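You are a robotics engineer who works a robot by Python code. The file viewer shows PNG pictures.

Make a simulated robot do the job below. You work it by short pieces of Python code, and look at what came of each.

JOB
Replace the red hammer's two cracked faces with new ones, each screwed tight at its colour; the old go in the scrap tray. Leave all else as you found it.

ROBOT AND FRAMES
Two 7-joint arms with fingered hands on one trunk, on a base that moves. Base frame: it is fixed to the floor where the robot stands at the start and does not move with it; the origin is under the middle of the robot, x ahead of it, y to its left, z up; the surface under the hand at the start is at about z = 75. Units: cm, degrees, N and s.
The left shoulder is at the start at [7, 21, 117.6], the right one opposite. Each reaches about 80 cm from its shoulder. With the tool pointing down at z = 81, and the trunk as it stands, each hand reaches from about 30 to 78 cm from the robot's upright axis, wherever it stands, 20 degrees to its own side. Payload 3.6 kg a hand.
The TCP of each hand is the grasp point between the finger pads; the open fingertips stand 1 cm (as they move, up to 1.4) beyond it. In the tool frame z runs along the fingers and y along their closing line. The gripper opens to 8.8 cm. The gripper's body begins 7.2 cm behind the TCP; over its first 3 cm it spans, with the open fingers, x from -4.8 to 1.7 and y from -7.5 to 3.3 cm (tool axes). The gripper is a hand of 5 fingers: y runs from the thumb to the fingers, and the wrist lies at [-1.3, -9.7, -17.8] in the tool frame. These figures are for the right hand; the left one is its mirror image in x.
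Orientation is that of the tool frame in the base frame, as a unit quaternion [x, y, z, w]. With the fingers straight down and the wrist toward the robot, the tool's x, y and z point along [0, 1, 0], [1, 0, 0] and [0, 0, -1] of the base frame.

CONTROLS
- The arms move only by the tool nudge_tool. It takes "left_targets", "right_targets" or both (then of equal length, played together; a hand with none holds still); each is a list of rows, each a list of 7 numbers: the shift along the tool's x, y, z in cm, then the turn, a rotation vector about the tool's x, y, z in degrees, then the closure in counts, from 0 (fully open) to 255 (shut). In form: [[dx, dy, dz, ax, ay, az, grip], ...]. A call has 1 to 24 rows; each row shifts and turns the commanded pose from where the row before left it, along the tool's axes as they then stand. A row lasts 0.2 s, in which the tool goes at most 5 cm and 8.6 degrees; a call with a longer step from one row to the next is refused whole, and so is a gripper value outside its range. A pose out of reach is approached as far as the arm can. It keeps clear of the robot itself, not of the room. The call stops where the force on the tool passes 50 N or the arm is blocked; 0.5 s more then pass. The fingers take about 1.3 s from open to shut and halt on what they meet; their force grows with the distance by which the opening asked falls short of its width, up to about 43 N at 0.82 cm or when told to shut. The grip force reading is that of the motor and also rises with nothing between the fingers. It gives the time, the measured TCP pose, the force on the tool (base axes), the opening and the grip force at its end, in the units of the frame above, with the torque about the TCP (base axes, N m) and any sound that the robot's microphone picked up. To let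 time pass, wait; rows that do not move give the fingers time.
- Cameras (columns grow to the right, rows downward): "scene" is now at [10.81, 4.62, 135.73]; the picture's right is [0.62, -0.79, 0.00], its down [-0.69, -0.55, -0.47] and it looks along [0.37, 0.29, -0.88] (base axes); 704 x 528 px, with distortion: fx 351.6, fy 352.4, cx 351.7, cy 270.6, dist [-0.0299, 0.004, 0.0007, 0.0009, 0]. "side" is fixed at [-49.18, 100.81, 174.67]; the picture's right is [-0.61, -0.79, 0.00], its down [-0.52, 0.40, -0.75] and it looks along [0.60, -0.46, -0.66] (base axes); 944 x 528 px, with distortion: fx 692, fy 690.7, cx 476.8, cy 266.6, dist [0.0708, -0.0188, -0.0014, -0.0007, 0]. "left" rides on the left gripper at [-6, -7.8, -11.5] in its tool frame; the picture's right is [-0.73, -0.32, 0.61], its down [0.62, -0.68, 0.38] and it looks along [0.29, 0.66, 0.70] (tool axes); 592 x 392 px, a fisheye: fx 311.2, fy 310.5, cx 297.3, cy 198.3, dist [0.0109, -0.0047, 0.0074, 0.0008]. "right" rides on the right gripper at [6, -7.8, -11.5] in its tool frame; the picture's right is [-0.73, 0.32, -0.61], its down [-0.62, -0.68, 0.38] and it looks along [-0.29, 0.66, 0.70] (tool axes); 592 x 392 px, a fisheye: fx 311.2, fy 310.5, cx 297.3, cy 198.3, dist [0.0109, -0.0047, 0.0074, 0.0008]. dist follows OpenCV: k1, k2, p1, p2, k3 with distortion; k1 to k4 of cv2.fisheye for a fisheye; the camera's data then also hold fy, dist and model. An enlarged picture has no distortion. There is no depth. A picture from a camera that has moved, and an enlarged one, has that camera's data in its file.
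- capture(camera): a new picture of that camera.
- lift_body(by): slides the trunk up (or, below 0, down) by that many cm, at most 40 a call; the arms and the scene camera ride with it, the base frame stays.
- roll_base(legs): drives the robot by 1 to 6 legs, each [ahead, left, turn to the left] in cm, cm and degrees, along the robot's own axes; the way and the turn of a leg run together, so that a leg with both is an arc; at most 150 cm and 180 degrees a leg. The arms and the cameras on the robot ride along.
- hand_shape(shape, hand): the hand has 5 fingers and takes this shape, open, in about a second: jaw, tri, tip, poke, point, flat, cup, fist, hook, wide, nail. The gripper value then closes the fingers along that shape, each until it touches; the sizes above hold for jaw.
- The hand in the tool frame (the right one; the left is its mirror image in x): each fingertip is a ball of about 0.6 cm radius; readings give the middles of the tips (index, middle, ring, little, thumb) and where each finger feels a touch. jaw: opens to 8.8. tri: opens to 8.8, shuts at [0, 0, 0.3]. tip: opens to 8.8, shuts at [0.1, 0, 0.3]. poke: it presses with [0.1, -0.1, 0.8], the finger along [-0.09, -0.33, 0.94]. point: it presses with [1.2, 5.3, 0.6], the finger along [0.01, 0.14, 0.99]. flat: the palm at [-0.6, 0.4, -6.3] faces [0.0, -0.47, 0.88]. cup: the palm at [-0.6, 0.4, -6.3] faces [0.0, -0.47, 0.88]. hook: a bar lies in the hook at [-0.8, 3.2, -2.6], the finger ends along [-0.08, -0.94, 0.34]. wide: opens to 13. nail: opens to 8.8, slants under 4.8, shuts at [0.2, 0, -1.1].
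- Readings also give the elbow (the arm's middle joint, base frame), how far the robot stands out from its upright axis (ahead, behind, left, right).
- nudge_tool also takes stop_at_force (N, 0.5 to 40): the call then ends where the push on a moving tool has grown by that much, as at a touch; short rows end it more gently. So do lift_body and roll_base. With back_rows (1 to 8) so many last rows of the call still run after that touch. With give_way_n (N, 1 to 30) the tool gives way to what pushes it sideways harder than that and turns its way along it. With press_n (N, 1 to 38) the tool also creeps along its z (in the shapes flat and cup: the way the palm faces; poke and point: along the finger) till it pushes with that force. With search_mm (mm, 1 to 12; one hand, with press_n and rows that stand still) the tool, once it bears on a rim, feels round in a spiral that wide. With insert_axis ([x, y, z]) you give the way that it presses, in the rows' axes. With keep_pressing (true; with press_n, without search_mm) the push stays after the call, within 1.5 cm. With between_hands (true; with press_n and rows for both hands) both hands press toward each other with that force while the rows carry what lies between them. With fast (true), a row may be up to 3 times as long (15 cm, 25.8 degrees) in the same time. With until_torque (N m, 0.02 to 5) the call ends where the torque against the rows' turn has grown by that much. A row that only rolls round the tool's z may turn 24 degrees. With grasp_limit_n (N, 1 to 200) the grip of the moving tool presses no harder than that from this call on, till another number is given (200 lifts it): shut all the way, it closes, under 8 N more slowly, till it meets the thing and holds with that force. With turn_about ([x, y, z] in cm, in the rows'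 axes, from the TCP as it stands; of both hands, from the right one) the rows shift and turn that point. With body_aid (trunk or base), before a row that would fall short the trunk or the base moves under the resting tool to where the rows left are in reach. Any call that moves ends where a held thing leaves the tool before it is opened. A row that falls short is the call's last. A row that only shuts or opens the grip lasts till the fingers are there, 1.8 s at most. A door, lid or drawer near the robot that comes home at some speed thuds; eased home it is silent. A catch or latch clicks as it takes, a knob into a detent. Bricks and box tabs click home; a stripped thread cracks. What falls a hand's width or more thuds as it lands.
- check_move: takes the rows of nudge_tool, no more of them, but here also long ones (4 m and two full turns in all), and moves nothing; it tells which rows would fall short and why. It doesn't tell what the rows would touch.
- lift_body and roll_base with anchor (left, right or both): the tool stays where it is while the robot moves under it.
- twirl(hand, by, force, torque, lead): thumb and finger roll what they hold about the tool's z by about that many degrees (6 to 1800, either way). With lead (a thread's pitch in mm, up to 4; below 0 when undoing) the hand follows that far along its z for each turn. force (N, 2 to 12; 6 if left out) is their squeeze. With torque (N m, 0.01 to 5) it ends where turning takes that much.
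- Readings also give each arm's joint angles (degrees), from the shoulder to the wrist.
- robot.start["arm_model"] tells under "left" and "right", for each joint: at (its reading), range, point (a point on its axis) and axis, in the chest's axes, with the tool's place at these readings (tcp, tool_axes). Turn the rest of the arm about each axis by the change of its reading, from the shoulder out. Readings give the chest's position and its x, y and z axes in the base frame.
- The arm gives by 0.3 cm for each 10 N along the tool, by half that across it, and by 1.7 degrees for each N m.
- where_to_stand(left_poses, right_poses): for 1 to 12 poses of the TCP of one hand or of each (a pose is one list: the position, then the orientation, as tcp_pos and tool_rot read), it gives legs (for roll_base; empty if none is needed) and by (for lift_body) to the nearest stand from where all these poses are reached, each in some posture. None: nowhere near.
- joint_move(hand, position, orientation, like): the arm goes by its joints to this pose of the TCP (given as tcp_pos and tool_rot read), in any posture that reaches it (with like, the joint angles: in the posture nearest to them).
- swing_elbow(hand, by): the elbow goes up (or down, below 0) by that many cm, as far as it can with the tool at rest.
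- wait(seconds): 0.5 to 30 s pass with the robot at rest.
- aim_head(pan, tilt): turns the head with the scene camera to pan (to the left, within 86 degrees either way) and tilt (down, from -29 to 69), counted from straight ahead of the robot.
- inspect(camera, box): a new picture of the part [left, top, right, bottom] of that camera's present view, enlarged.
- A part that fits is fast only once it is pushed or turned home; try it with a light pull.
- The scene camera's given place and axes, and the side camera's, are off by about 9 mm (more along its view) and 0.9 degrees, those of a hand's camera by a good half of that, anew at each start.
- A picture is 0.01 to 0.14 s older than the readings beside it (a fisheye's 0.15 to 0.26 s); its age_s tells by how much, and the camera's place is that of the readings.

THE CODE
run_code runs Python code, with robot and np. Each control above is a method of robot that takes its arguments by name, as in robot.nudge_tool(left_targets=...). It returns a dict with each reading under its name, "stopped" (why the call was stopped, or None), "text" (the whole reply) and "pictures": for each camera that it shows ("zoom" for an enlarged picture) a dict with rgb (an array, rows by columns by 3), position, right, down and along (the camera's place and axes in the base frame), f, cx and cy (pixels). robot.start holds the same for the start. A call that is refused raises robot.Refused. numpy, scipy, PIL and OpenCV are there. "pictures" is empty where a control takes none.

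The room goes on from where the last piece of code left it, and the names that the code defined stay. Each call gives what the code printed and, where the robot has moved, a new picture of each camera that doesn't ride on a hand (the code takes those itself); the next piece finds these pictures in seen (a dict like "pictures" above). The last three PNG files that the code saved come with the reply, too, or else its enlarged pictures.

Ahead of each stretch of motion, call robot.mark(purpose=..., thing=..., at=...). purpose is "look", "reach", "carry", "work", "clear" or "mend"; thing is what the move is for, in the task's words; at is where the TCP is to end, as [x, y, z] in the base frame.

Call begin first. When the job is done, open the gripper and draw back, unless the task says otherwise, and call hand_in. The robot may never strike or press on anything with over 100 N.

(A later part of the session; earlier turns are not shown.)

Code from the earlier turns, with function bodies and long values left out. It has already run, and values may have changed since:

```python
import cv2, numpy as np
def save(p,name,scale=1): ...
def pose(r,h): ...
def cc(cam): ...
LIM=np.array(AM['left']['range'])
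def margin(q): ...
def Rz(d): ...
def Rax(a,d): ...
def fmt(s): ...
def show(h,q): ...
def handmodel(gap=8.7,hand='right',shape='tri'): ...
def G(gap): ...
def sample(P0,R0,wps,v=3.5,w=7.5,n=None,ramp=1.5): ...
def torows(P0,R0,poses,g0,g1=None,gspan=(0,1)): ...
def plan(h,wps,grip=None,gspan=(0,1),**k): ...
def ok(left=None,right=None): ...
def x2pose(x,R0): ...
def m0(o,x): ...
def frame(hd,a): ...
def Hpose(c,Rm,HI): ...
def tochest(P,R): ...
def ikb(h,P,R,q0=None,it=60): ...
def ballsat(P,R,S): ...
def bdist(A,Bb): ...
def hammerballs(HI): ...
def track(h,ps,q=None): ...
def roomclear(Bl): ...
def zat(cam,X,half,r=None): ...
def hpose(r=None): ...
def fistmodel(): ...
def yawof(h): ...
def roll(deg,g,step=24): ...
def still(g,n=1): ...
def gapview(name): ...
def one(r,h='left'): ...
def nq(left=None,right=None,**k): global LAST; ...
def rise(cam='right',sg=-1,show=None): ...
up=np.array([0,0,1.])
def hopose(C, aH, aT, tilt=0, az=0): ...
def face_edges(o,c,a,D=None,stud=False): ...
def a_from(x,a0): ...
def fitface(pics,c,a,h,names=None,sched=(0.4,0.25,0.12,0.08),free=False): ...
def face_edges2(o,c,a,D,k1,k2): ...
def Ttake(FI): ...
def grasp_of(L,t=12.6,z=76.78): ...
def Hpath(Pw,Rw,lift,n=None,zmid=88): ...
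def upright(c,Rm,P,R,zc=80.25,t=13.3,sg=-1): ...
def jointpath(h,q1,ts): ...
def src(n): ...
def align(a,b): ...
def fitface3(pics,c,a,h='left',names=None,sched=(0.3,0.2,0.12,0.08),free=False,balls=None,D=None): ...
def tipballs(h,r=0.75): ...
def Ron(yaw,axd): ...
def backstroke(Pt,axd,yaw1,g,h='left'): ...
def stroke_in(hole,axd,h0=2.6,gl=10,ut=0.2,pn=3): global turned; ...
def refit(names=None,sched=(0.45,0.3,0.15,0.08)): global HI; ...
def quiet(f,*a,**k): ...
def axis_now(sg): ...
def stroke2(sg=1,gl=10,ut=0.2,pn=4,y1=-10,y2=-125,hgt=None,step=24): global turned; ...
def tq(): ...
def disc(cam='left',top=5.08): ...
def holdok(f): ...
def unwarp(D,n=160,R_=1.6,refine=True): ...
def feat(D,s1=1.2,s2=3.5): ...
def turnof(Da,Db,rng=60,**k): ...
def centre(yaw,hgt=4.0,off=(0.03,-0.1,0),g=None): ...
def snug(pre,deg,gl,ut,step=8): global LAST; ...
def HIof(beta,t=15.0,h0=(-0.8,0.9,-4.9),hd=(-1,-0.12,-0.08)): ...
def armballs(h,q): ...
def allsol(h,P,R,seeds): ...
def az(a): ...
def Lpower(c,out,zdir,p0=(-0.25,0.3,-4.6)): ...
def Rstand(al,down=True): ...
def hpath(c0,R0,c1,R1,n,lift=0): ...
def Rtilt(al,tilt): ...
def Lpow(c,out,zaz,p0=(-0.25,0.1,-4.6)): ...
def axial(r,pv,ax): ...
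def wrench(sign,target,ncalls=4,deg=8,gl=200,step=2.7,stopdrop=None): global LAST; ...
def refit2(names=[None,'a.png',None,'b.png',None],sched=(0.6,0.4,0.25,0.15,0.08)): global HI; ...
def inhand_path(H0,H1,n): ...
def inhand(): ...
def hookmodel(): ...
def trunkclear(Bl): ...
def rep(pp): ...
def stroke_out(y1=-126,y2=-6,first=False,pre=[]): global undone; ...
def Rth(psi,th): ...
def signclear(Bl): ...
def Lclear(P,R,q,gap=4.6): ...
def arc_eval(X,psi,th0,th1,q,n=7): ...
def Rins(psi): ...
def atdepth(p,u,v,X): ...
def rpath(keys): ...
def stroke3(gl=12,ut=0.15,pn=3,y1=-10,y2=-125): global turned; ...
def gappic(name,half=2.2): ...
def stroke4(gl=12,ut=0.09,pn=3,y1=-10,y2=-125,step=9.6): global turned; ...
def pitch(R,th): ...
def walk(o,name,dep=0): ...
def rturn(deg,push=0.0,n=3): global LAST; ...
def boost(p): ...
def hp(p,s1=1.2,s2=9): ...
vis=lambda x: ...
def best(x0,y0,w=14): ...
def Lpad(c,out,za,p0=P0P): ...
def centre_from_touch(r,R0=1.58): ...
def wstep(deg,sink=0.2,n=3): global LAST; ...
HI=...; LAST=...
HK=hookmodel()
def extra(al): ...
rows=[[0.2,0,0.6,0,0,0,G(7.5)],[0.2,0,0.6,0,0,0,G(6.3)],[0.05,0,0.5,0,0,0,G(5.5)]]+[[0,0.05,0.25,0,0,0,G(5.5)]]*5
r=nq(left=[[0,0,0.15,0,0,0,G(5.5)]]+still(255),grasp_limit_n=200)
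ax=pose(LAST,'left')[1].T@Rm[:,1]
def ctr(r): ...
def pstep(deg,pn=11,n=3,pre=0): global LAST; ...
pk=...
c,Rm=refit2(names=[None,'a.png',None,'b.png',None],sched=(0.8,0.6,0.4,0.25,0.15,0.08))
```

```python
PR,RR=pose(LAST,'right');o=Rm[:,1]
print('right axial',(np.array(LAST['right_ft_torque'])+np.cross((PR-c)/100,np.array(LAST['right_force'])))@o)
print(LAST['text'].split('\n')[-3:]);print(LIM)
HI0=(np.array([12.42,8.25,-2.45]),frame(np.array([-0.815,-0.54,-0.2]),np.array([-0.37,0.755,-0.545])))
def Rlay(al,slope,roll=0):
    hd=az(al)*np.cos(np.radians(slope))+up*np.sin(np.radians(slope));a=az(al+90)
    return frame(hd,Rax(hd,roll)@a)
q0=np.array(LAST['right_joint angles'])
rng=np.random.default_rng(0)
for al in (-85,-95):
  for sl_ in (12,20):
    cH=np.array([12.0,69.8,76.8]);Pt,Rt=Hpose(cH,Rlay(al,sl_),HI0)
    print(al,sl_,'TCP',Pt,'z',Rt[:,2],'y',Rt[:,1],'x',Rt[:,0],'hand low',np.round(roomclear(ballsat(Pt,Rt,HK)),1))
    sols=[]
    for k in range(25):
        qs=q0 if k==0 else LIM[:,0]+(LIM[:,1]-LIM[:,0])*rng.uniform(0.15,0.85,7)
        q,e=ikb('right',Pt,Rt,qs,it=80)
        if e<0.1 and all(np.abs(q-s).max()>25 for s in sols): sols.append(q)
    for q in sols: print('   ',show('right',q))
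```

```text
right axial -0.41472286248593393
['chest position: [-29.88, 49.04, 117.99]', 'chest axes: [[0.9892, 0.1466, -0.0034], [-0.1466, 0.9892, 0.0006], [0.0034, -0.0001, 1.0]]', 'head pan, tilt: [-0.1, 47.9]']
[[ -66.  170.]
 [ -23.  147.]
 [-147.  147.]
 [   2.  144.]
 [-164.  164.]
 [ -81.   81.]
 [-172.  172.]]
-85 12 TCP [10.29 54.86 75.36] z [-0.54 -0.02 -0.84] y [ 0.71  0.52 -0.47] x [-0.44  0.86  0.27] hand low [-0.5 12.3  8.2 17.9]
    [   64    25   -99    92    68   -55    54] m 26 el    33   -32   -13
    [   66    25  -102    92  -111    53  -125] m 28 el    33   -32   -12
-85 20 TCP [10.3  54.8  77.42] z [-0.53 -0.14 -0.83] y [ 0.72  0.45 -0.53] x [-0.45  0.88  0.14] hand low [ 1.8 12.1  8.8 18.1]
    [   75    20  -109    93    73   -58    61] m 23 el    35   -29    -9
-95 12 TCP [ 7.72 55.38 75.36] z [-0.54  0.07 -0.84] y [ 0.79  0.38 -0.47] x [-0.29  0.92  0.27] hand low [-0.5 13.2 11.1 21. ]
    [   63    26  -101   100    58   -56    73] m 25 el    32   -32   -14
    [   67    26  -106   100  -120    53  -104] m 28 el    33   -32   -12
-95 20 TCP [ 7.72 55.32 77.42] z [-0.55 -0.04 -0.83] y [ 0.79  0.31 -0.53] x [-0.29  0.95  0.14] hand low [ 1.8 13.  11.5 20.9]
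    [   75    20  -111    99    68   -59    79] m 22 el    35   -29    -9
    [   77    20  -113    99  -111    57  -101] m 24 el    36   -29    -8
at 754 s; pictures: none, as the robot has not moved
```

```python
P0,R0=pose(LAST,'left');z=R0[:,2]
Rend=Rz(25)@R0@Rax([0,1,0],-25)
wps=[(P0-z*4+up*3,R0),(P0-z*12+up*9,Rz(8)@R0@Rax([0,1,0],-8)),(np.array([6.,78.,104.]),Rend)]
ps=sample(P0-z*0.5,R0,wps)
OBS=np.vstack([ballsat(PR,RR,hammerballs(HI)),ballsat(PR,RR,HK)])
for (P,R),(q,e) in zip(ps,track('left',ps)):
    al=np.vstack([ballsat(P,R,handmodel(8.0,'left','jaw')),armballs('left',q)])
    print(fmt(P),show('left',q),np.round(e,2),np.round(roomclear(al),1),'obs %.1f'%bdist(al,OBS),'trunk %.1f'%trunkclear(al))
print(Rend[:,2])
```

```text
19    51    91 [   60    37   -89    93   -23    31   -11] m 50 el    30    37   -13 0.0 [11.1  6.1 13.1 16.2] obs -0.2 trunk 20.6
   17    53    93 [   62    43   -90   100   -23    29    -8] m 44 el    29    39   -11 0.0 [13.5  8.4 16.2 18.4] obs 1.7 trunk 21.0
   16    55    96 [   66    48   -91   108   -24    27    -4] m 36 el    27    42    -9 0.0 [16.2 11.5 19.5 21.3] obs 3.7 trunk 21.0
   14    56    98 [   73    54   -95   117   -26    21     4] m 27 el    26    44    -6 0.0 [19.3 15.5 22.9 25.1] obs 6.0 trunk 20.4
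   12    58   100 [   83    60  -103   125   -30    16    15] m 19 el    25    46    -3 0.0 [22.3 19.6 26.2 28.2] obs 8.5 trunk 19.2
   10    61   102 [   92    66  -110   130   -35    16    24] m 14 el    22    48    -0 0.0 [24.3 21.5 28.5 29.6] obs 10.6 trunk 18.3
    9    64   102 [  100    72  -115   134   -41    18    34] m 10 el    19    49     1 0.0 [25.6 22.1 30.5 30.5] obs 12.8 trunk 17.9
    8    67   103 [  104    80  -116   136   -47    23    43] m  8 el    15    51     1 0.0 [26.3 22.9 32.5 31.3] obs 15.1 trunk 18.2
    7    70   104 [  104    86  -113   136   -50    30    48] m  8 el    12    51     0 0.0 [26.7 23.7 34.4 32.1] obs 17.5 trunk 18.2
    7    74   104 [  103    92  -110   135   -51    36    51] m  9 el     9    52    -0 0.0 [27.  24.7 36.3 33. ] obs 20.0 trunk 18.6
    6    77   104 [  102    96  -106   133   -50    42    52] m 11 el     7    52    -1 0.0 [27.2 25.2 38.2 34.1] obs 22.5 trunk 19.7
    6    78   104 [  101    97  -104   132   -50    44    52] m 12 el     6    52    -1 0.0 [27.2 25.2 38.8 34.4] obs 23.3 trunk 20.2
[ 0.8  -0.23 -0.56]
at 754 s; pictures: none, as the robot has not moved
```

```python
Rend=Rz(40)@R0@Rax([0,1,0],-12)
Pend=np.array([14.,84.,99.])
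wps=[(P0-z*3.5+up*3.2,R0),(np.array([13.,61.,97.5]),Rz(14)@R0@Rax([0,1,0],-4)),(Pend,Rend)]
ps=sample(P0-z*0.5,R0,wps);good=True
for (P,R),(q,e) in zip(ps,track('left',ps)):
    al=np.vstack([ballsat(P,R,handmodel(8.0,'left','jaw')),armballs('left',q)])
    print(fmt(P),show('left',q),np.round(e,2),np.round(roomclear(al),1),'obs %.1f'%bdist(al,OBS),'trunk %.1f'%trunkclear(al))
    good&=margin(q)>12 and roomclear(al).min()>3
if good:
    robot.mark(purpose='clear',thing='new black face',at=[float(v) for v in Pend])
    r=nq(left=[[0,-0.1,-0.5,0,0,0,255]]+still(G(7)))
    P0,R0=pose(LAST,'left')
    rows,ps=plan('left',wps,grip=0,gspan=(0,0.3))
    if ok(left=rows):
        r=nq(left=rows);print(r['left_joint angles'])
        c,Rm=refit(names=['a.png',None,'b.png','c.png',None],sched=(0.6,0.4,0.25,0.15,0.08))
```

```text
19    51    91 [   60    37   -89    93   -23    31   -11] m 50 el    30    37   -13 0.0 [11.2  6.2 13.1 16.2] obs -0.3 trunk 20.5
   18    53    93 [   63    42   -90   100   -23    29    -8] m 44 el    29    39   -11 0.0 [13.7  8.4 16.2 18.3] obs 1.7 trunk 21.0
   16    55    95 [   65    48   -90   108   -24    26    -5] m 36 el    27    42   -10 0.0 [15.6 10.9 19.  20.9] obs 3.0 trunk 21.0
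   14    57    96 [   67    55   -92   116   -25    20    -1] m 28 el    25    44    -8 0.0 [17.2 14.1 21.8 24.1] obs 4.2 trunk 20.1
   13    60    97 [   69    62   -95   123   -26    14     3] m 21 el    23    47    -6 0.0 [18.5 17.1 23.5 25. ] obs 5.6 trunk 19.3
   13    63    98 [   70    68   -95   125   -26    13     5] m 19 el    20    48    -5 0.0 [21.  16.8 24.4 24.9] obs 6.9 trunk 19.4
   13    67    98 [   71    73   -95   126   -26    12     7] m 18 el    18    49    -4 0.0 [21.4 16.8 25.6 24.7] obs 8.9 trunk 19.9
   13    70    98 [   72    77   -95   126   -26    13     9] m 18 el    16    50    -3 0.0 [21.6 17.1 26.9 24.8] obs 11.3 trunk 20.8
   13    73    99 [   72    81   -94   126   -26    14    10] m 18 el    14    51    -2 0.0 [21.9 17.  28.5 25.3] obs 14.0 trunk 22.0
   13    76    99 [   72    85   -93   124   -26    16    12] m 20 el    12    51    -2 0.0 [22.  16.6 30.3 25.5] obs 16.8 trunk 23.5
   14    80    99 [   71    87   -92   122   -25    18    13] m 22 el    11    51    -1 0.0 [22.1 16.6 32.3 25.1] obs 19.7 trunk 25.0
   14    83    99 [   71    89   -91   119   -24    20    13] m 25 el    10    51    -1 0.0 [22.2 17.  34.4 25.1] obs 22.7 trunk 26.5
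   14    84    99 [   70    90   -90   118   -23    21    13] m 26 el    10    52    -1 0.0 [99.  17.2 35.1 25.2] obs 23.7 trunk 27.0
t 756.4 None [19.68, 50.65, 89.97] F [-1.0, 2.3, 1.4] T [0.04, 0.06, -0.02] gap 7.09 touch [None, None, None, None, [-0.75, -1.71, -6.14]] yaw -145 elz 104.25 | rightF [1.4, -2.5, -6.9] []
t 759.6 None [14.19, 83.95, 98.85] F [1.0, -0.2, 0.4] T [-0.03, 0.01, -0.06] gap 8.25 touch None yaw -105 elz 116.88 | rightF [0.0, -0.3, -4.6] []
[76.3, 89.7, -96.2, 118.2, -23.9, 20.7, 13.5]
fit n [44, 49, 82, 84, 86] median 0.023
head [16.13 55.14 86.72] axis [ 0.06 -0.09  0.99] handle [ 0.39 -0.91 -0.11]
in hand [12.24  8.45 -2.1 ] axis [-0.38  0.77 -0.52] handle [-0.8  -0.55 -0.23]
at 760 s; pictures: scene, side, a.png, b.png, c.png
```

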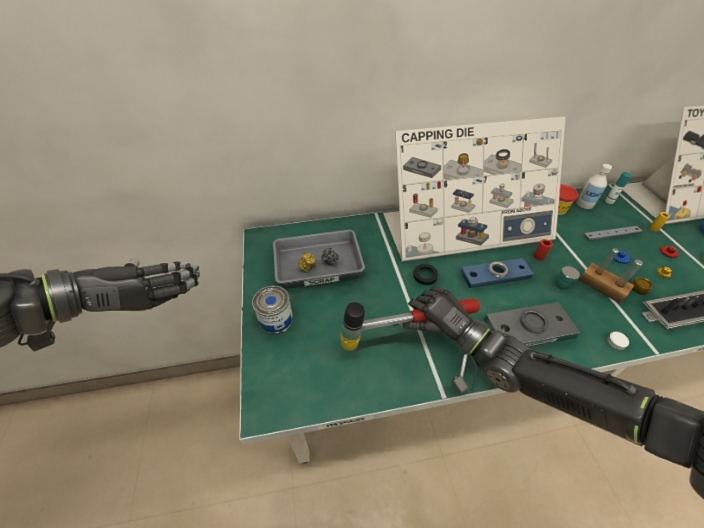

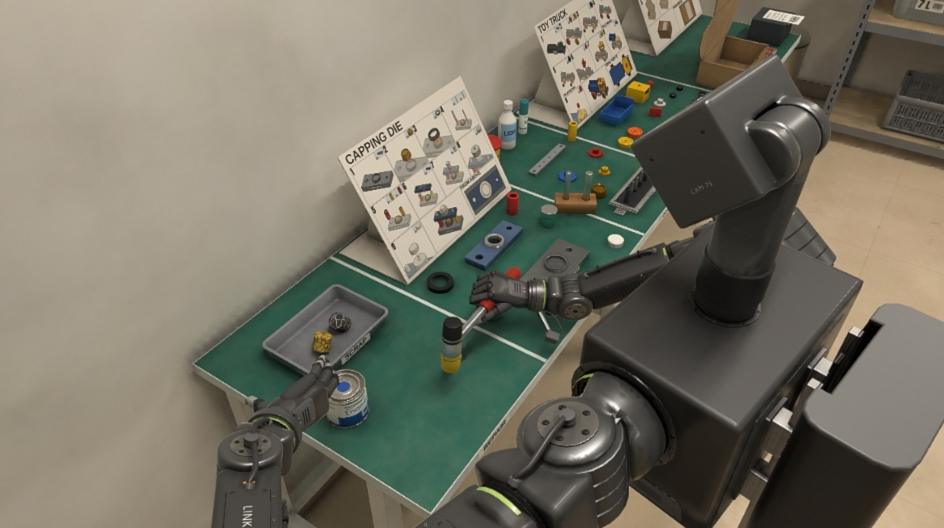

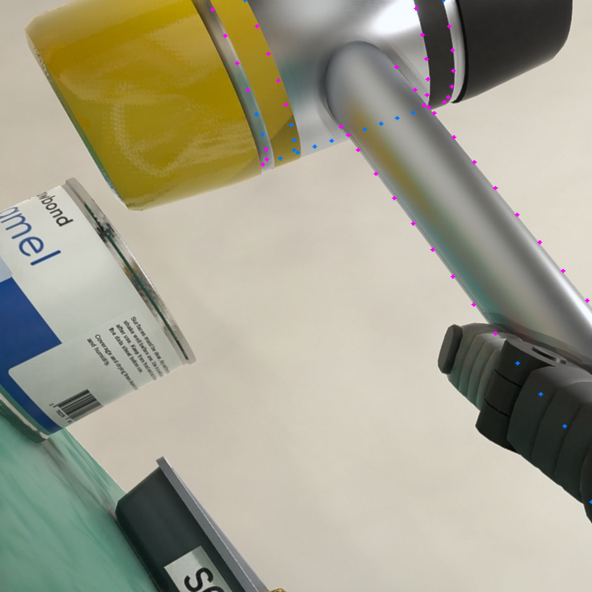

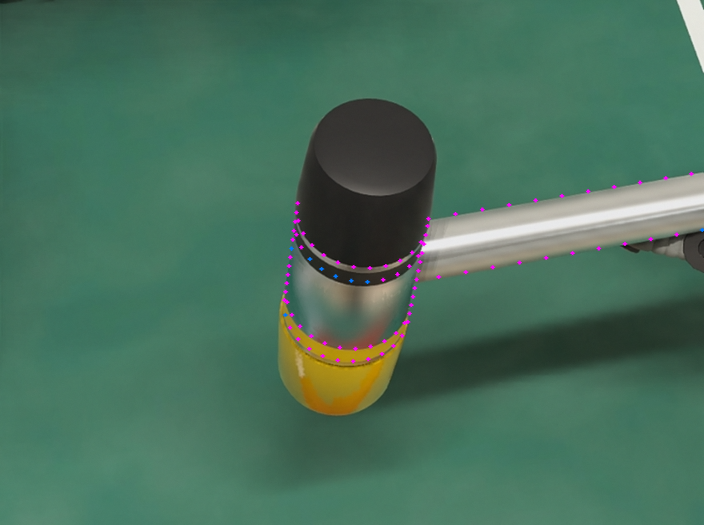

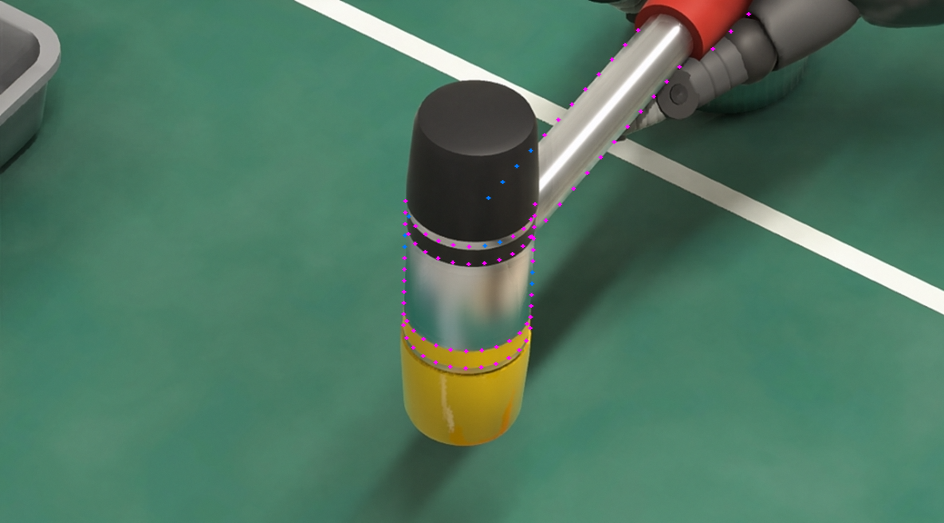

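```python
HI0=(np.array([12.3,8.35,-2.3]),frame(np.array([-0.805,-0.55,-0.215]),np.array([-0.375,0.76,-0.535])))
AL,SL=-89,20
cH=np.array([11.9,69.6,76.8])
Pt,Rt=Hpose(cH+up*3.0,Rlay(AL,SL),HI0)
q0=np.array(LAST['right_joint angles']);q1,e=ikb('right',Pt,Rt,np.array([68,25,-102,93,68,-55,60.]),it=80);print(show('right',q0),show('right',q1),e)
P0,R0=pose(LAST,'right')
jp=jointpath('right',q1,np.linspace(0,1,9)[1:])
dP=Pt-jp[-1][0];print(dP)
wps=[(p+dP*(i+1)/8,r_) for i,(p,r_) in enumerate(jp)];wps[-1]=(Pt,Rt)
ps=sample(P0,R0,wps,v=2.5,w=6.5)
PL,RL=pose(LAST,'left');LO=np.vstack([ballsat(PL,RL,handmodel(8.7,'left','jaw')),armballs('left',LAST['left_joint angles'])])
for (P,R),(q,e) in zip(ps,track('right',ps)):
    ar=np.vstack([ballsat(P,R,HK),armballs('right',q)]);hb=ballsat(P,R,hammerballs(HI0))
    print(fmt(P),'head',fmt(P+R@HI0[0]),show('right',q),np.round(e,2),'hand',np.round(roomclear(ar),1),'ham',np.round(roomclear(hb),1),'knob %.1f left %.1f trunk %.1f'%(extra(np.vstack([ar,hb])),bdist(np.vstack([ar,hb]),LO),trunkclear(ar)))
```

```text
[   35    47   -75    84    46    35   -10] m 46 el    20   -42   -18 [   80    22  -110   100    73   -58    69] m 23 el    36   -30    -6 2.027671604111114e-14
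[-0.12 -0.01  0.1 ]
   26    45    82 head    16    56    87 [   36    47   -76    84    47    34    -8] m 47 el    21   -42   -18 0.0 hand [ 3.4 20.8  7.5 16.1] ham [ 6.  12.8  9.1 18. ] knob 2.9 left 22.4 trunk 20.6
   25    47    82 head    16    57    88 [   38    45   -77    85    48    28    -4] m 53 el    22   -41   -18 0.0 hand [ 4.5 19.   6.3 14.4] ham [ 6.8 11.5  8.3 17.4] knob 2.5 left 20.6 trunk 20.3
   25    49    81 head    16    59    88 [   40    44   -79    85    49    24     1] m 57 el    23   -40   -18 0.0 hand [ 5.3 17.3  5.4 12.9] ham [ 6.6 10.4  7.5 16.6] knob 2.1 left 18.8 trunk 20.0
   24    51    81 head    16    61    89 [   43    43   -81    86    50    19     5] m 58 el    24   -40   -18 0.0 hand [ 6.2 15.8  4.6 11.9] ham [ 6.3  9.5  6.8 15.8] knob 1.8 left 17.1 trunk 19.9
   23    53    81 head    16    62    89 [   45    41   -83    87    52    13    10] m 57 el    25   -39   -17 0.0 hand [ 7.1 14.3  3.8 11.2] ham [ 6.1  8.9  6.2 15.2] knob 2.1 left 15.4 trunk 19.7
   23    54    81 head    16    64    90 [   48    40   -86    88    54     8    14] m 56 el    26   -39   -17 0.0 hand [ 6.7 13.   3.4 10.7] ham [ 5.9  8.5  5.5 14.8] knob 3.1 left 13.8 trunk 19.6
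   21    56    81 head    15    66    90 [   51    39   -88    89    56     3    18] m 55 el    27   -38   -16 0.0 hand [ 6.3 11.8  3.3 10.5] ham [ 5.8  8.2  5.1 14.7] knob 4.4 left 12.2 trunk 19.6
   20    57    80 head    15    67    90 [   53    37   -90    90    59    -2    20] m 54 el    28   -37   -16 0.0 hand [ 5.8 10.9  3.9 10.6] ham [ 5.7  8.   5.  14.8] knob 5.8 left 10.9 trunk 19.5
   19    58    80 head    15    69    90 [   54    36   -90    91    62    -9    23] m 53 el    28   -37   -15 0.0 hand [ 5.4  9.7  4.9 10.8] ham [ 5.8  7.7  5.1 15.2] knob 7.2 left 9.7 trunk 19.3
   18    59    80 head    14    70    89 [   55    34   -88    92    63   -16    25] m 52 el    29   -36   -16 0.0 hand [ 5.   8.9  6.1 11.4] ham [ 5.9  7.3  5.7 15.9] knob 8.5 left 8.9 trunk 19.0
   16    59    80 head    14    71    89 [   55    33   -87    93    64   -24    29] m 51 el    29   -35   -16 0.0 hand [ 4.7  8.4  6.9 12.1] ham [ 6.2  6.6  6.6 15.4] knob 9.7 left 8.5 trunk 18.7
   15    59    80 head    14    72    88 [   55    32   -87    94    63   -31    33] m 50 el    30   -35   -16 0.0 hand [ 4.4  8.4  7.6 13.1] ham [ 6.5  5.6  7.7 14.8] knob 10.7 left 8.7 trunk 18.4
   14    59    80 head    13    72    87 [   56    30   -87    95    64   -38    38] m 43 el    30   -34   -15 0.0 hand [ 4.3  8.7  8.2 14.2] ham [ 7.   4.5  8.9 14.2] knob 11.6 left 9.3 trunk 18.3
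   13    59    80 head    13    73    86 [   57    29   -87    96    63   -45    43] m 36 el    31   -34   -15 0.0 hand [ 4.2  9.3  8.8 15.3] ham [ 7.6  3.4 10.2 13.6] knob 12.5 left 10.4 trunk 18.2
   12    58    80 head    12    73    84 [   59    28   -88    97    63   -51    48] m 30 el    31   -33   -15 0.0 hand [ 4.2 10.1  9.3 16.5] ham [ 6.8  2.5 11.5 13.3] knob 13.3 left 11.8 trunk 18.1
   11    57    80 head    12    72    83 [   61    27   -90    98    64   -57    53] m 24 el    32   -33   -14 0.0 hand [ 4.1 10.9  9.7 17.6] ham [ 5.7  1.9 12.6 12.9] knob 14.0 left 13.4 trunk 18.2
   10    56    80 head    12    71    82 [   65    26   -93    99    65   -61    58] m 20 el    33   -32   -12 0.0 hand [ 4.2 11.6 10.1 18.6] ham [ 4.4  1.9 13.6 12.8] knob 14.6 left 15.2 trunk 18.5
    9    55    80 head    12    70    80 [   70    25   -98   100    67   -65    64] m 16 el    34   -31   -11 0.0 hand [ 4.5 12.4 10.6 19.6] ham [ 3.2  2.2 14.3 12.9] knob 15.3 left 17.0 trunk 18.8
    9    55    80 head    12    70    80 [   73    24  -102   100    69   -64    67] m 17 el    35   -31    -9 0.0 hand [ 4.7 12.7 10.7 20. ] ham [ 2.8  2.4 14.5 13. ] knob 15.6 left 17.6 trunk 19.1
at 760 s; pictures: none, as the robot has not moved
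```

```python
c0=P0+R0@HI0[0];cE=cH+up*3.0
ts=np.linspace(0,1,9)[1:]
def hp_(t): return c0+(cE-c0)*np.array([min(1,t*1.5),t,0])+up*((cE-c0)[2]*t**2.5+2.0*np.sin(np.pi*t))+np.array([-0.8,0,0])*np.sin(np.pi*t)
wps=[(hp_(t)-r_@HI0[0],r_) for t,(p,r_) in zip(ts,jp)];wps[-1]=(Pt,Rt)
ps=sample(P0,R0,wps,v=2.5,w=6.5)
for (P,R),(q,e) in zip(ps,track('right',ps)):
    ar=np.vstack([ballsat(P,R,HK),armballs('right',q)]);hb=ballsat(P,R,hammerballs(HI0))
    print(fmt(P),'head',fmt(P+R@HI0[0]),show('right',q),np.round(e,2),'hand',np.round(roomclear(ar),1),'ham',np.round(roomclear(hb),1),'knob %.1f left %.1f trunk %.1f'%(extra(np.vstack([ar,hb])),bdist(np.vstack([ar,hb]),LO),trunkclear(ar)))
rr=torows(P0,R0,ps,255);print(len(rr),robot.check_move(right_targets=rr)['text'])
```

```text
26    45    82 head    16    55    87 [   36    47   -76    84    46    34    -8] m 47 el    21   -42   -18 0.0 hand [ 3.3 21.1  7.7 16.3] ham [ 5.9 13.1  9.2 18.3] knob 2.8 left 22.7 trunk 20.7
   25    46    81 head    15    56    87 [   37    47   -78    85    47    30    -3] m 51 el    21   -42   -18 0.0 hand [ 3.9 20.3  6.9 15.5] ham [ 6.2 12.9  8.8 18.3] knob 1.9 left 21.9 trunk 20.5
   24    47    81 head    15    57    87 [   39    47   -80    86    48    27     2] m 54 el    22   -42   -18 0.0 hand [ 4.4 19.6  6.3 14.7] ham [ 5.7 12.7  8.6 18.2] knob 1.2 left 21.0 trunk 20.4
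   23    48    80 head    14    58    88 [   41    47   -83    88    48    23     7] m 56 el    22   -42   -17 0.0 hand [ 4.9 18.9  5.5 14. ] ham [ 5.  12.6  8.3 18.2] knob 0.5 left 20.2 trunk 20.4
   22    49    79 head    14    58    88 [   43    47   -85    89    49    19    12] m 55 el    23   -42   -17 0.0 hand [ 5.6 18.4  4.7 13.6] ham [ 4.5 12.5  8.2 18.2] knob 0.3 left 19.3 trunk 20.3
   20    49    79 head    14    59    88 [   46    47   -89    91    49    14    17] m 53 el    23   -42   -16 0.0 hand [ 4.9 17.8  4.2 13.5] ham [ 4.1 12.3  8.2 18.4] knob 0.7 left 18.5 trunk 20.3
   19    50    79 head    13    60    88 [   49    47   -92    93    50    10    22] m 51 el    24   -42   -15 0.0 hand [ 4.2 17.4  3.9 13.7] ham [ 3.8 11.9  8.3 18.7] knob 1.6 left 17.7 trunk 20.2
   18    51    78 head    13    61    88 [   53    47   -96    95    52     6    27] m 49 el    25   -41   -14 0.0 hand [ 3.7 17.1  3.8 14.2] ham [ 3.6 11.4  8.6 19.1] knob 2.7 left 16.9 trunk 20.2
   17    51    78 head    12    62    88 [   57    46  -101    97    54     2    31] m 46 el    26   -41   -13 0.0 hand [ 3.2 16.8  4.2 14.8] ham [ 3.6 10.5  9.1 19.1] knob 3.9 left 16.2 trunk 20.1
   15    51    78 head    12    63    87 [   61    45  -104    99    57    -4    34] m 43 el    27   -41   -12 0.0 hand [ 3.  16.5  4.9 15.6] ham [ 3.9  9.6  9.6 18.6] knob 5.0 left 15.6 trunk 20.0
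   14    52    78 head    12    63    87 [   64    44  -105   101    61   -10    36] m 42 el    28   -41   -11 0.0 hand [ 2.8 16.3  5.8 16.5] ham [ 4.3  8.6 10.3 18.1] knob 6.2 left 15.1 trunk 19.9
   13    52    78 head    11    64    86 [   64    44  -104   102    64   -18    37] m 42 el    28   -40   -11 0.0 hand [ 2.8 16.   6.7 17.4] ham [ 4.9  7.5 10.9 17.4] knob 7.4 left 14.9 trunk 19.7
   12    52    78 head    11    65    86 [   65    42  -102   103    66   -26    40] m 41 el    29   -40   -11 0.0 hand [ 2.9 15.7  7.5 18. ] ham [ 5.6  6.4 11.4 16.6] knob 8.4 left 14.8 trunk 19.5
   11    52    79 head    11    66    85 [   65    40  -101   104    66   -34    45] m 40 el    29   -39   -11 0.0 hand [ 3.2 15.2  8.1 18.6] ham [ 6.6  5.3 12.  15.9] knob 9.4 left 15.0 trunk 19.3
   11    53    79 head    11    67    84 [   66    38  -100   104    65   -42    50] m 39 el    30   -38   -11 0.0 hand [ 3.5 14.7  8.7 19. ] ham [ 6.2  4.3 12.5 15.1] knob 10.6 left 15.3 trunk 19.2
   10    53    79 head    12    68    83 [   68    34   -99   104    67   -50    54] m 31 el    32   -36   -11 0.0 hand [ 3.8 14.1  9.2 19.3] ham [ 5.3  3.4 13.  14.3] knob 11.9 left 15.9 trunk 19.1
   10    54    80 head    12    69    81 [   70    30  -100   103    68   -56    59] m 25 el    33   -34   -10 0.0 hand [ 4.1 13.5  9.8 19.6] ham [ 4.4  2.9 13.6 13.7] knob 13.3 left 16.6 trunk 19.1
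    9    55    80 head    12    69    80 [   73    26  -103   101    69   -62    65] m 19 el    34   -32    -9 0.0 hand [ 4.5 12.9 10.5 19.9] ham [ 3.2  2.5 14.3 13.1] knob 15.0 left 17.3 trunk 19.1
    9    55    80 head    12    70    80 [   75    24  -105   100    70   -62    68] m 19 el    35   -31    -8 0.0 hand [ 4.7 12.7 10.7 20. ] ham [ 2.8  2.4 14.5 13. ] knob 15.6 left 17.6 trunk 19.3
19 every row is in reach
right fingertips at the last pose, as now bent (base frame): [[11.1, 55.8, 84.1], [11.1, 54.1, 84.7], [11.8, 52.9, 84.5], [12.9, 51.8, 84.4], [10.9, 61.6, 82.6]]
at 760 s; pictures: scene, side
```

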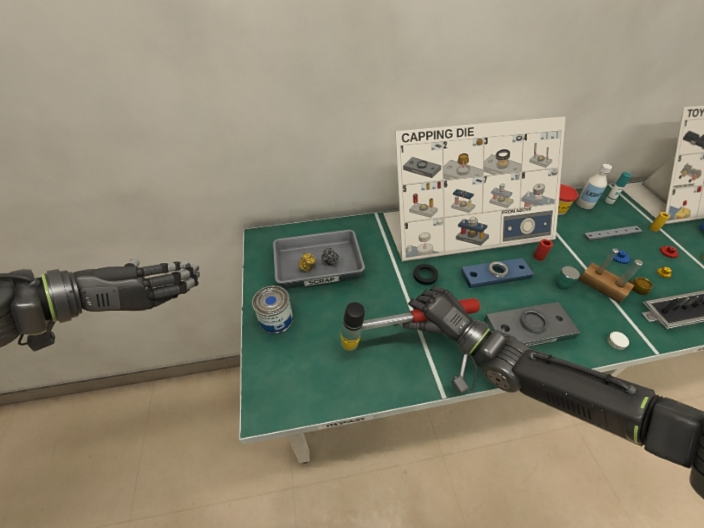

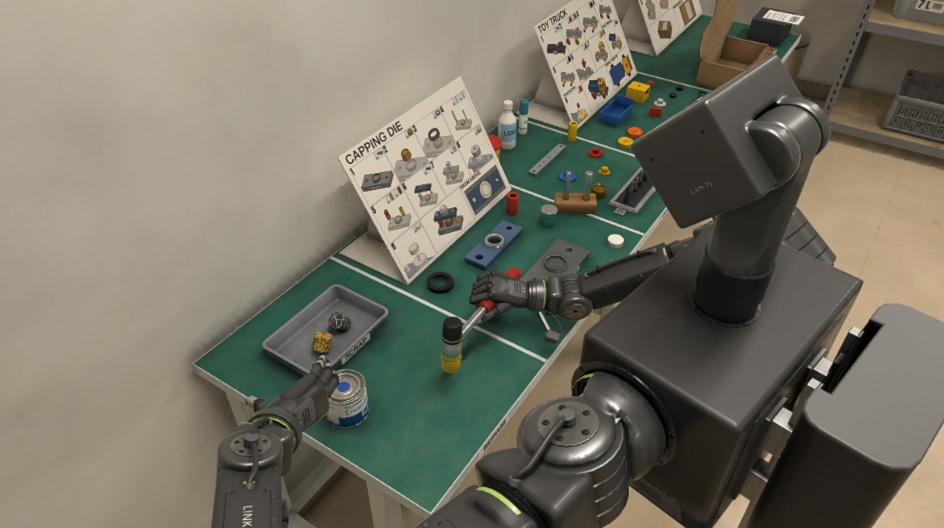

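```python
def hp_(t): return c0+(cE-c0)*np.array([min(1,t*1.5),t,0])+up*((cE-c0)[2]*t**2.0+5.2*max(np.sin(np.pi*t**0.8),0)**0.9)+np.array([-0.8,0,0])*np.sin(np.pi*t)
wps=[(hp_(t)-r_@HI0[0],r_) for t,(p,r_) in zip(ts,jp)];wps[-1]=(Pt,Rt)
ps=sample(P0,R0,wps,v=2.5,w=6.5);mins=[]
for (P,R),(q,e) in zip(ps,track('right',ps)):
    ar=np.vstack([ballsat(P,R,HK),armballs('right',q)]);hb=ballsat(P,R,hammerballs(HI0));al=np.vstack([ar,hb])
    mins.append([*roomclear(al)[[0,1,3]],extra(al),bdist(al,LO),trunkclear(ar),margin(q),-e])
mins=np.array(mins).min(0);print(mins,show('right',q))
rr=torows(P0,R0,ps,255)
if mins[:6].min()>2 and mins[6]>12 and ok(right=rr):
    robot.mark(purpose='carry',thing='red hammer',at=[float(v) for v in Pt-up*3])
    r=nq(right=rr);print(r['right_joint angles'],r['right_fingertips'],r['right_touch'],Pt)
    c,Rm=refit(names=['a.png',None,'b.png','c.png',None],sched=(0.8,0.6,0.4,0.25,0.15,0.08))
```

```text
[ 2.8   2.38 12.97  2.97 13.8  18.91 17.8  -0.  ] [   74    24  -104   100    70   -63    67] m 18 el    35   -31    -9
t 764.0 None [9.14, 55.1, 80.39] F [0.0, 0.6, -4.2] T [-0.29, 0.13, 0.03] gap 0.08 touch [[1.0, 2.07, -5.49], [-0.77, -1.13, -4.92], [-1.92, -1.51, -5.1], None, [3.9, 1.39, -4.77]] yaw 20 elz 107.48 | rightF [0.0, 0.6, -4.2] []
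[70.4, 24.6, -98.7, 100.8, 68.0, -67.1, 65.7] [[0.63, -0.23, -4.19], [-0.77, -1.22, -4.63], [-2.25, -1.11, -4.8], [-3.76, -0.38, -6.23], [5.63, 2.93, -3.31]] [[1.0, 2.07, -5.49], [-0.77, -1.13, -4.92], [-1.92, -1.51, -5.1], None, [3.9, 1.39, -4.77]] [ 9.22 54.81 80.29]
fit n [25, 45, 67, 81, 91] median 0.032
head [12.19 69.7  79.33] axis [ 1.   -0.01 -0.02] handle [ 0.   -0.91  0.4 ]
in hand [11.9   8.82 -2.08] axis [-0.4   0.75 -0.52] handle [-0.77 -0.59 -0.26]
at 764 s; pictures: scene, side, a.png, b.png, c.png
```

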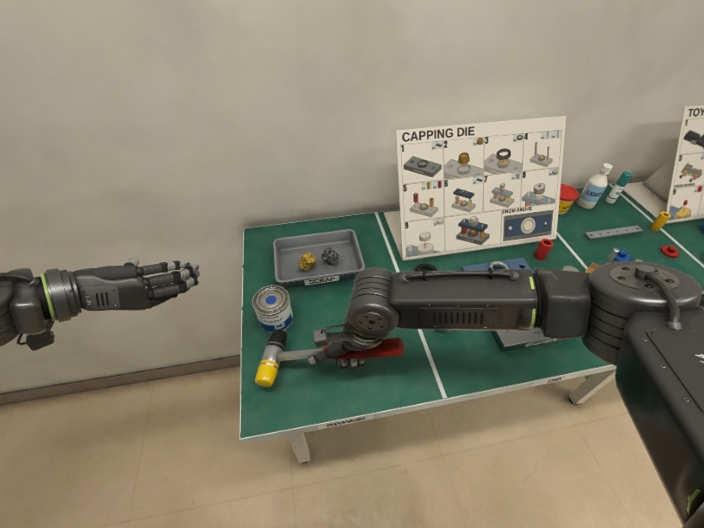

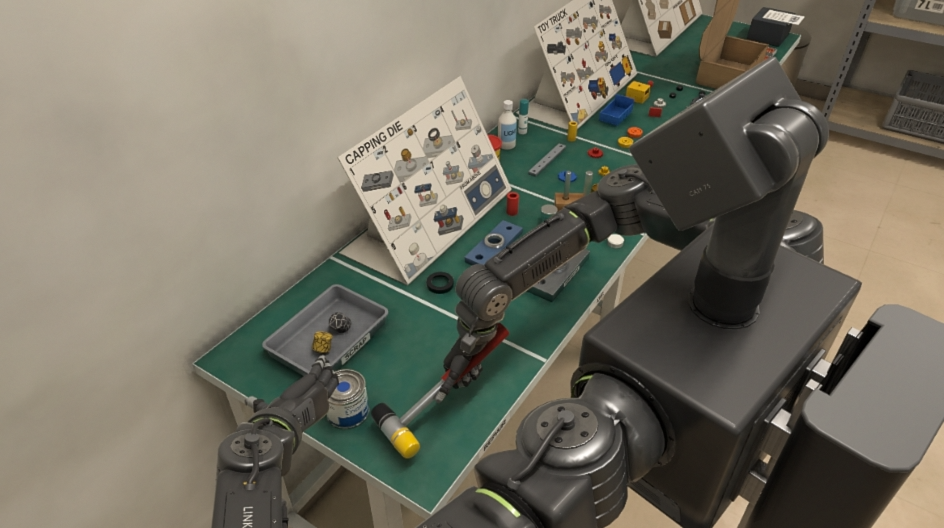

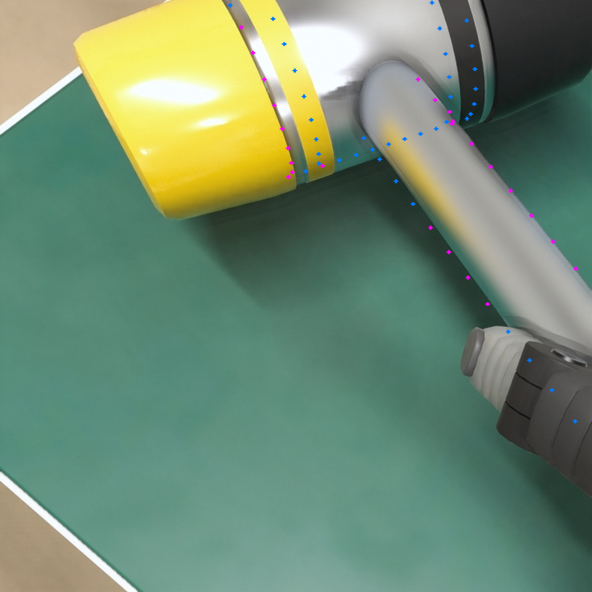

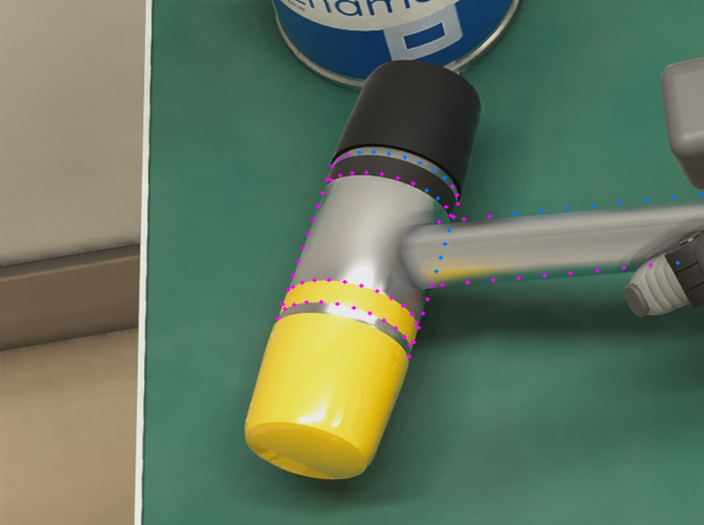

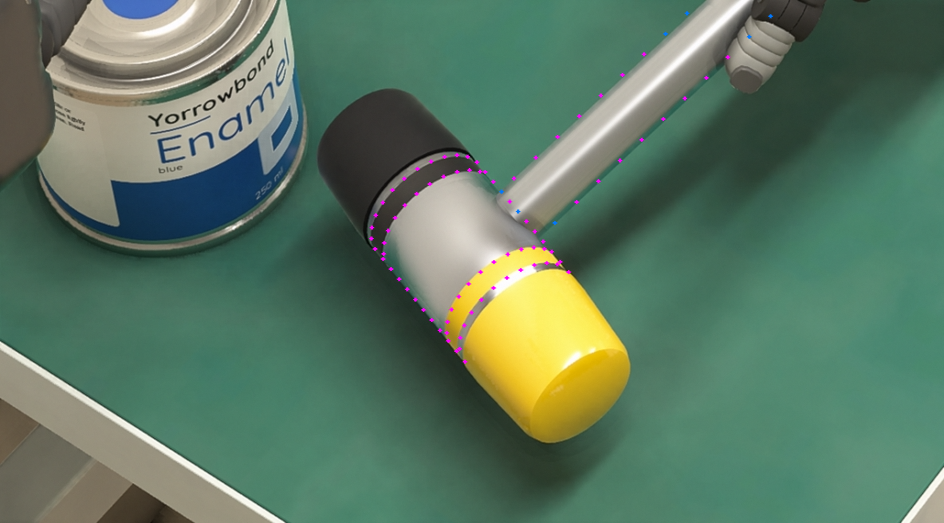

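```python
P0,R0=pose(LAST,'right');c,Rm=hpose()
cT=np.array([12.0,69.8,77.3]);Rn=Rz(7)@R0;Pn=cT+Rz(7)@(P0-c)
ps=sample(P0,R0,[(Pn,Rn)],v=1.0,w=3.5)+[(Pn-up*0.25*k,Rn) for k in (1,2,3,4)]
for (P,R),(q,e) in zip(ps,track('right',ps)):
    ar=np.vstack([ballsat(P,R,hookmodel()),armballs('right',q)]);hb=ballsat(P,R,hammerballs(HI))
    print(fmt(P),show('right',q),np.round(roomclear(ar),1),np.round(roomclear(hb),1))
rr=torows(P0,R0,ps,255)
if ok(right=rr):
    r=nq(right=rr,stop_at_force=3);print(r['right_joint angles'])
    c,Rm=refit(names=[None,None,'b.png','c.png',None],sched=(0.6,0.4,0.25,0.15,0.08))
    save(cc('left'),'a.png')
```

```text
9    55    80 [   73    24  -102   100    70   -64    66] m 17 el    35   -31    -9 [ 4.5 12.2 10.6 19.7] [ 2.1  2.1 14.6 12.7]
   10    55    80 [   75    23  -105    98    72   -62    63] m 19 el    35   -30    -8 [ 4.  12.1 10.  19. ] [ 1.5  2.1 13.9 12.6]
   10    55    79 [   75    22  -106    96    74   -60    60] m 21 el    35   -30    -8 [ 3.4 11.9  9.4 18.4] [ 0.9  2.1 13.3 12.6]
   11    55    79 [   75    21  -107    94    75   -59    57] m 22 el    35   -30    -8 [ 2.9 11.8  8.8 17.8] [ 0.4  2.1 12.6 12.7]
   11    55    78 [   75    21  -108    93    75   -59    56] m 22 el    35   -30    -8 [ 2.7 11.7  8.6 17.6] [ 0.2  2.1 12.4 12.7]
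   11    55    78 [   75    21  -108    93    75   -58    55] m 23 el    35   -30    -8 [ 2.5 11.7  8.5 17.5] [-0.   2.1 12.2 12.7]
   11    55    78 [   75    21  -108    93    75   -58    55] m 23 el    35   -29    -8 [ 2.2 11.7  8.5 17.5] [-0.3  2.1 12.1 12.7]
   11    55    78 [   75    21  -108    92    75   -58    55] m 23 el    35   -29    -9 [ 2.  11.7  8.4 17.4] [-0.5  2.1 12.  12.7]
   11    55    77 [   75    20  -108    92    75   -57    55] m 24 el    35   -29    -9 [ 1.7 11.7  8.3 17.4] [-0.8  2.1 11.9 12.7]
t 766.9 stopped in row 9 (right hand): the force on the tool changed by as much as was asked; the commanded pose now lies on the row's line, as far along as the tool got [10.93, 54.95, 77.65] F [-0.8, -1.0, -3.4] T [-0.11, 0.08, 0.06] gap 0.08 touch [[1.02, 2.08, -5.45], [-0.78, -1.16, -4.86], [-1.93, -1.47, -5.1], [-3.25, -1.12, -5.81], [3.96, 1.44, -4.82]] yaw 27 elz 106.78 | rightF [-0.8, -1.0, -3.4] []
[68.6, 22.5, -100.2, 92.7, 69.5, -62.5, 53.5]
fit n [46, 55, 68, 83, 89] median 0.025
head [12.26 69.9  76.63] axis [ 0.99  0.1  -0.02] handle [ 0.1  -0.92  0.38]
in hand [11.92  8.97 -1.95] axis [-0.41  0.75 -0.51] handle [-0.77 -0.59 -0.24]
at 767 s; pictures: scene, side, b.png, c.png, a.png
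```

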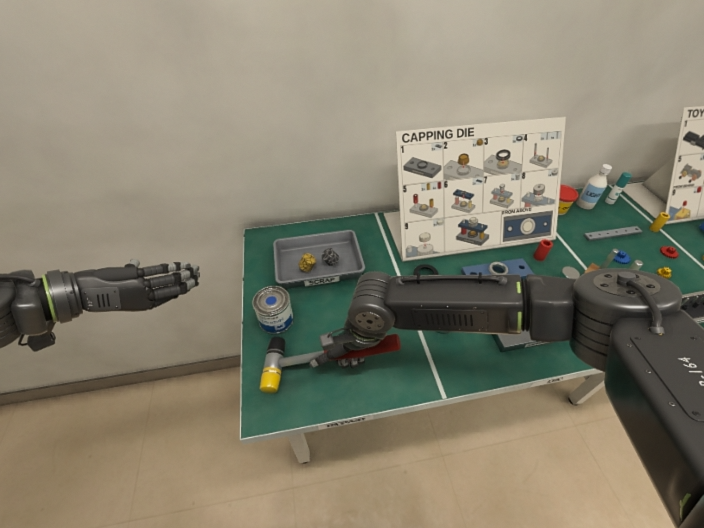

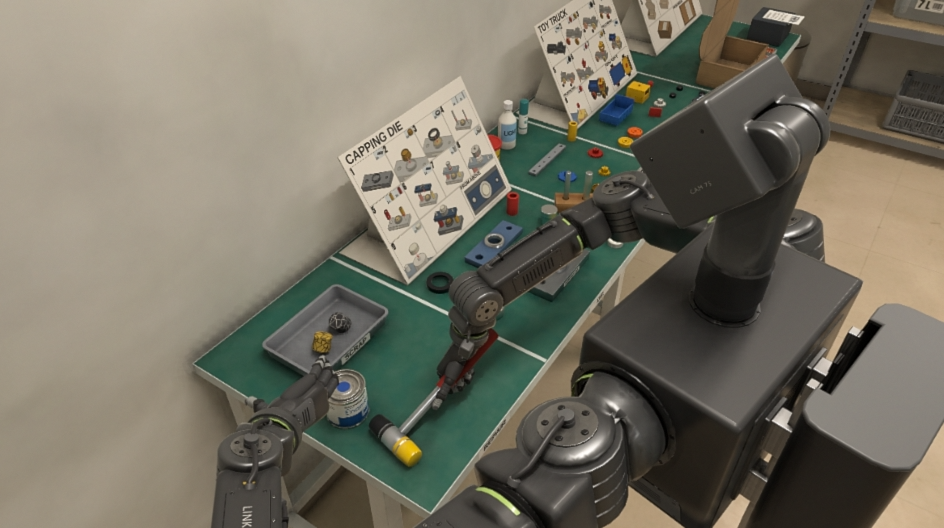

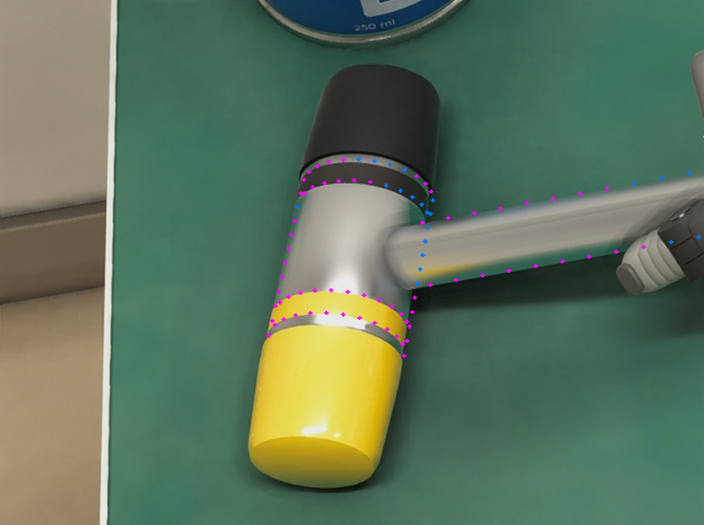

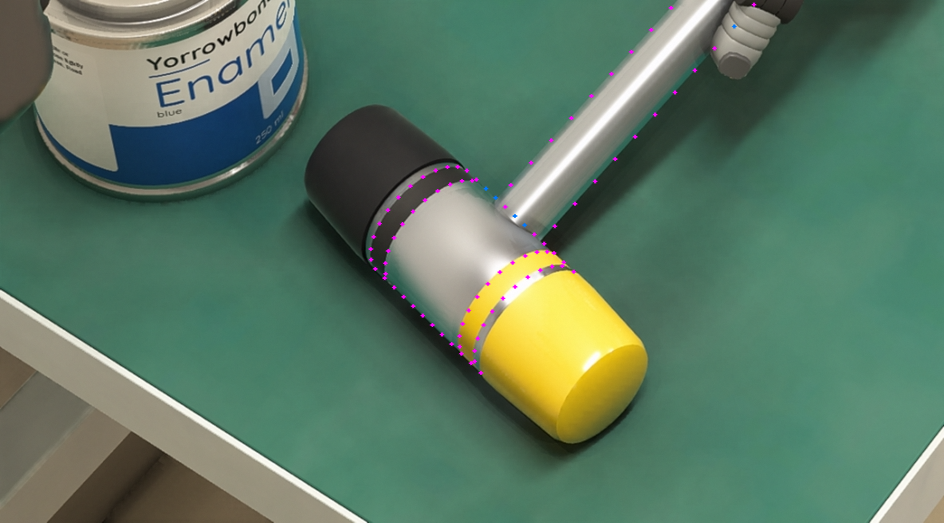

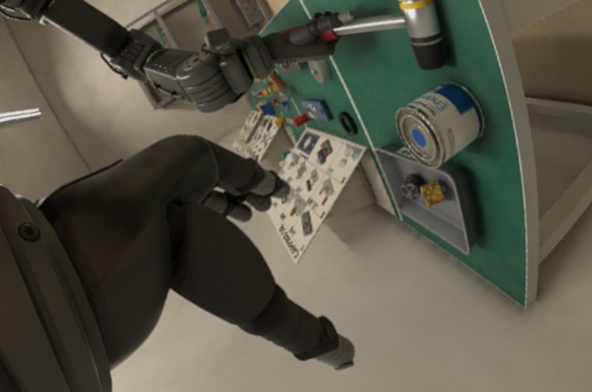

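```python
robot.mark(purpose='clear',thing='red hammer',at=[11.0,55.0,78.6])
def tipsw(r):
    P,R=pose(r,'right');return np.array(r['right_fingertips'])@R.T+P
P0,R0=pose(LAST,'right');u_=R0.T@up
rr=[[*(u_*d),0,0,0,g] for d,g in ((0,235),(0,210),(0.0,185),(0.1,160),(0.15,135),(0.15,110))]
r=nq(right=rr);print(r['right_fingertips']);print(tipsw(r))
save(zat('left',np.array([12,56,78]),9),'a.png');save(zat('side',np.array([12,58,78]),11),'b.png');save(cc('right'),'c.png')
```

```text
t 769.1 None [10.78, 54.93, 77.79] F [-1.1, -0.1, -4.1] T [-0.21, 0.18, 0.14] gap 2.35 touch [[1.28, 3.1, -4.79], None, None, None, [3.15, 2.14, -4.57]] yaw 27 elz 106.86 | rightF [-1.1, -0.1, -4.1] []
[[0.8, 1.42, -2.21], [-0.74, 1.2, -2.1], [-2.29, 0.92, -2.62], [-3.68, 0.56, -3.54], [4.14, 4.03, -3.41]]
[[12.52 56.66 79.02]
 [13.08 55.22 78.81]
 [13.93 53.83 79.15]
 [14.85 52.61 79.9 ]
 [13.3  60.99 79.16]]
at 769 s; pictures: scene, side, a.png, b.png, c.png
```

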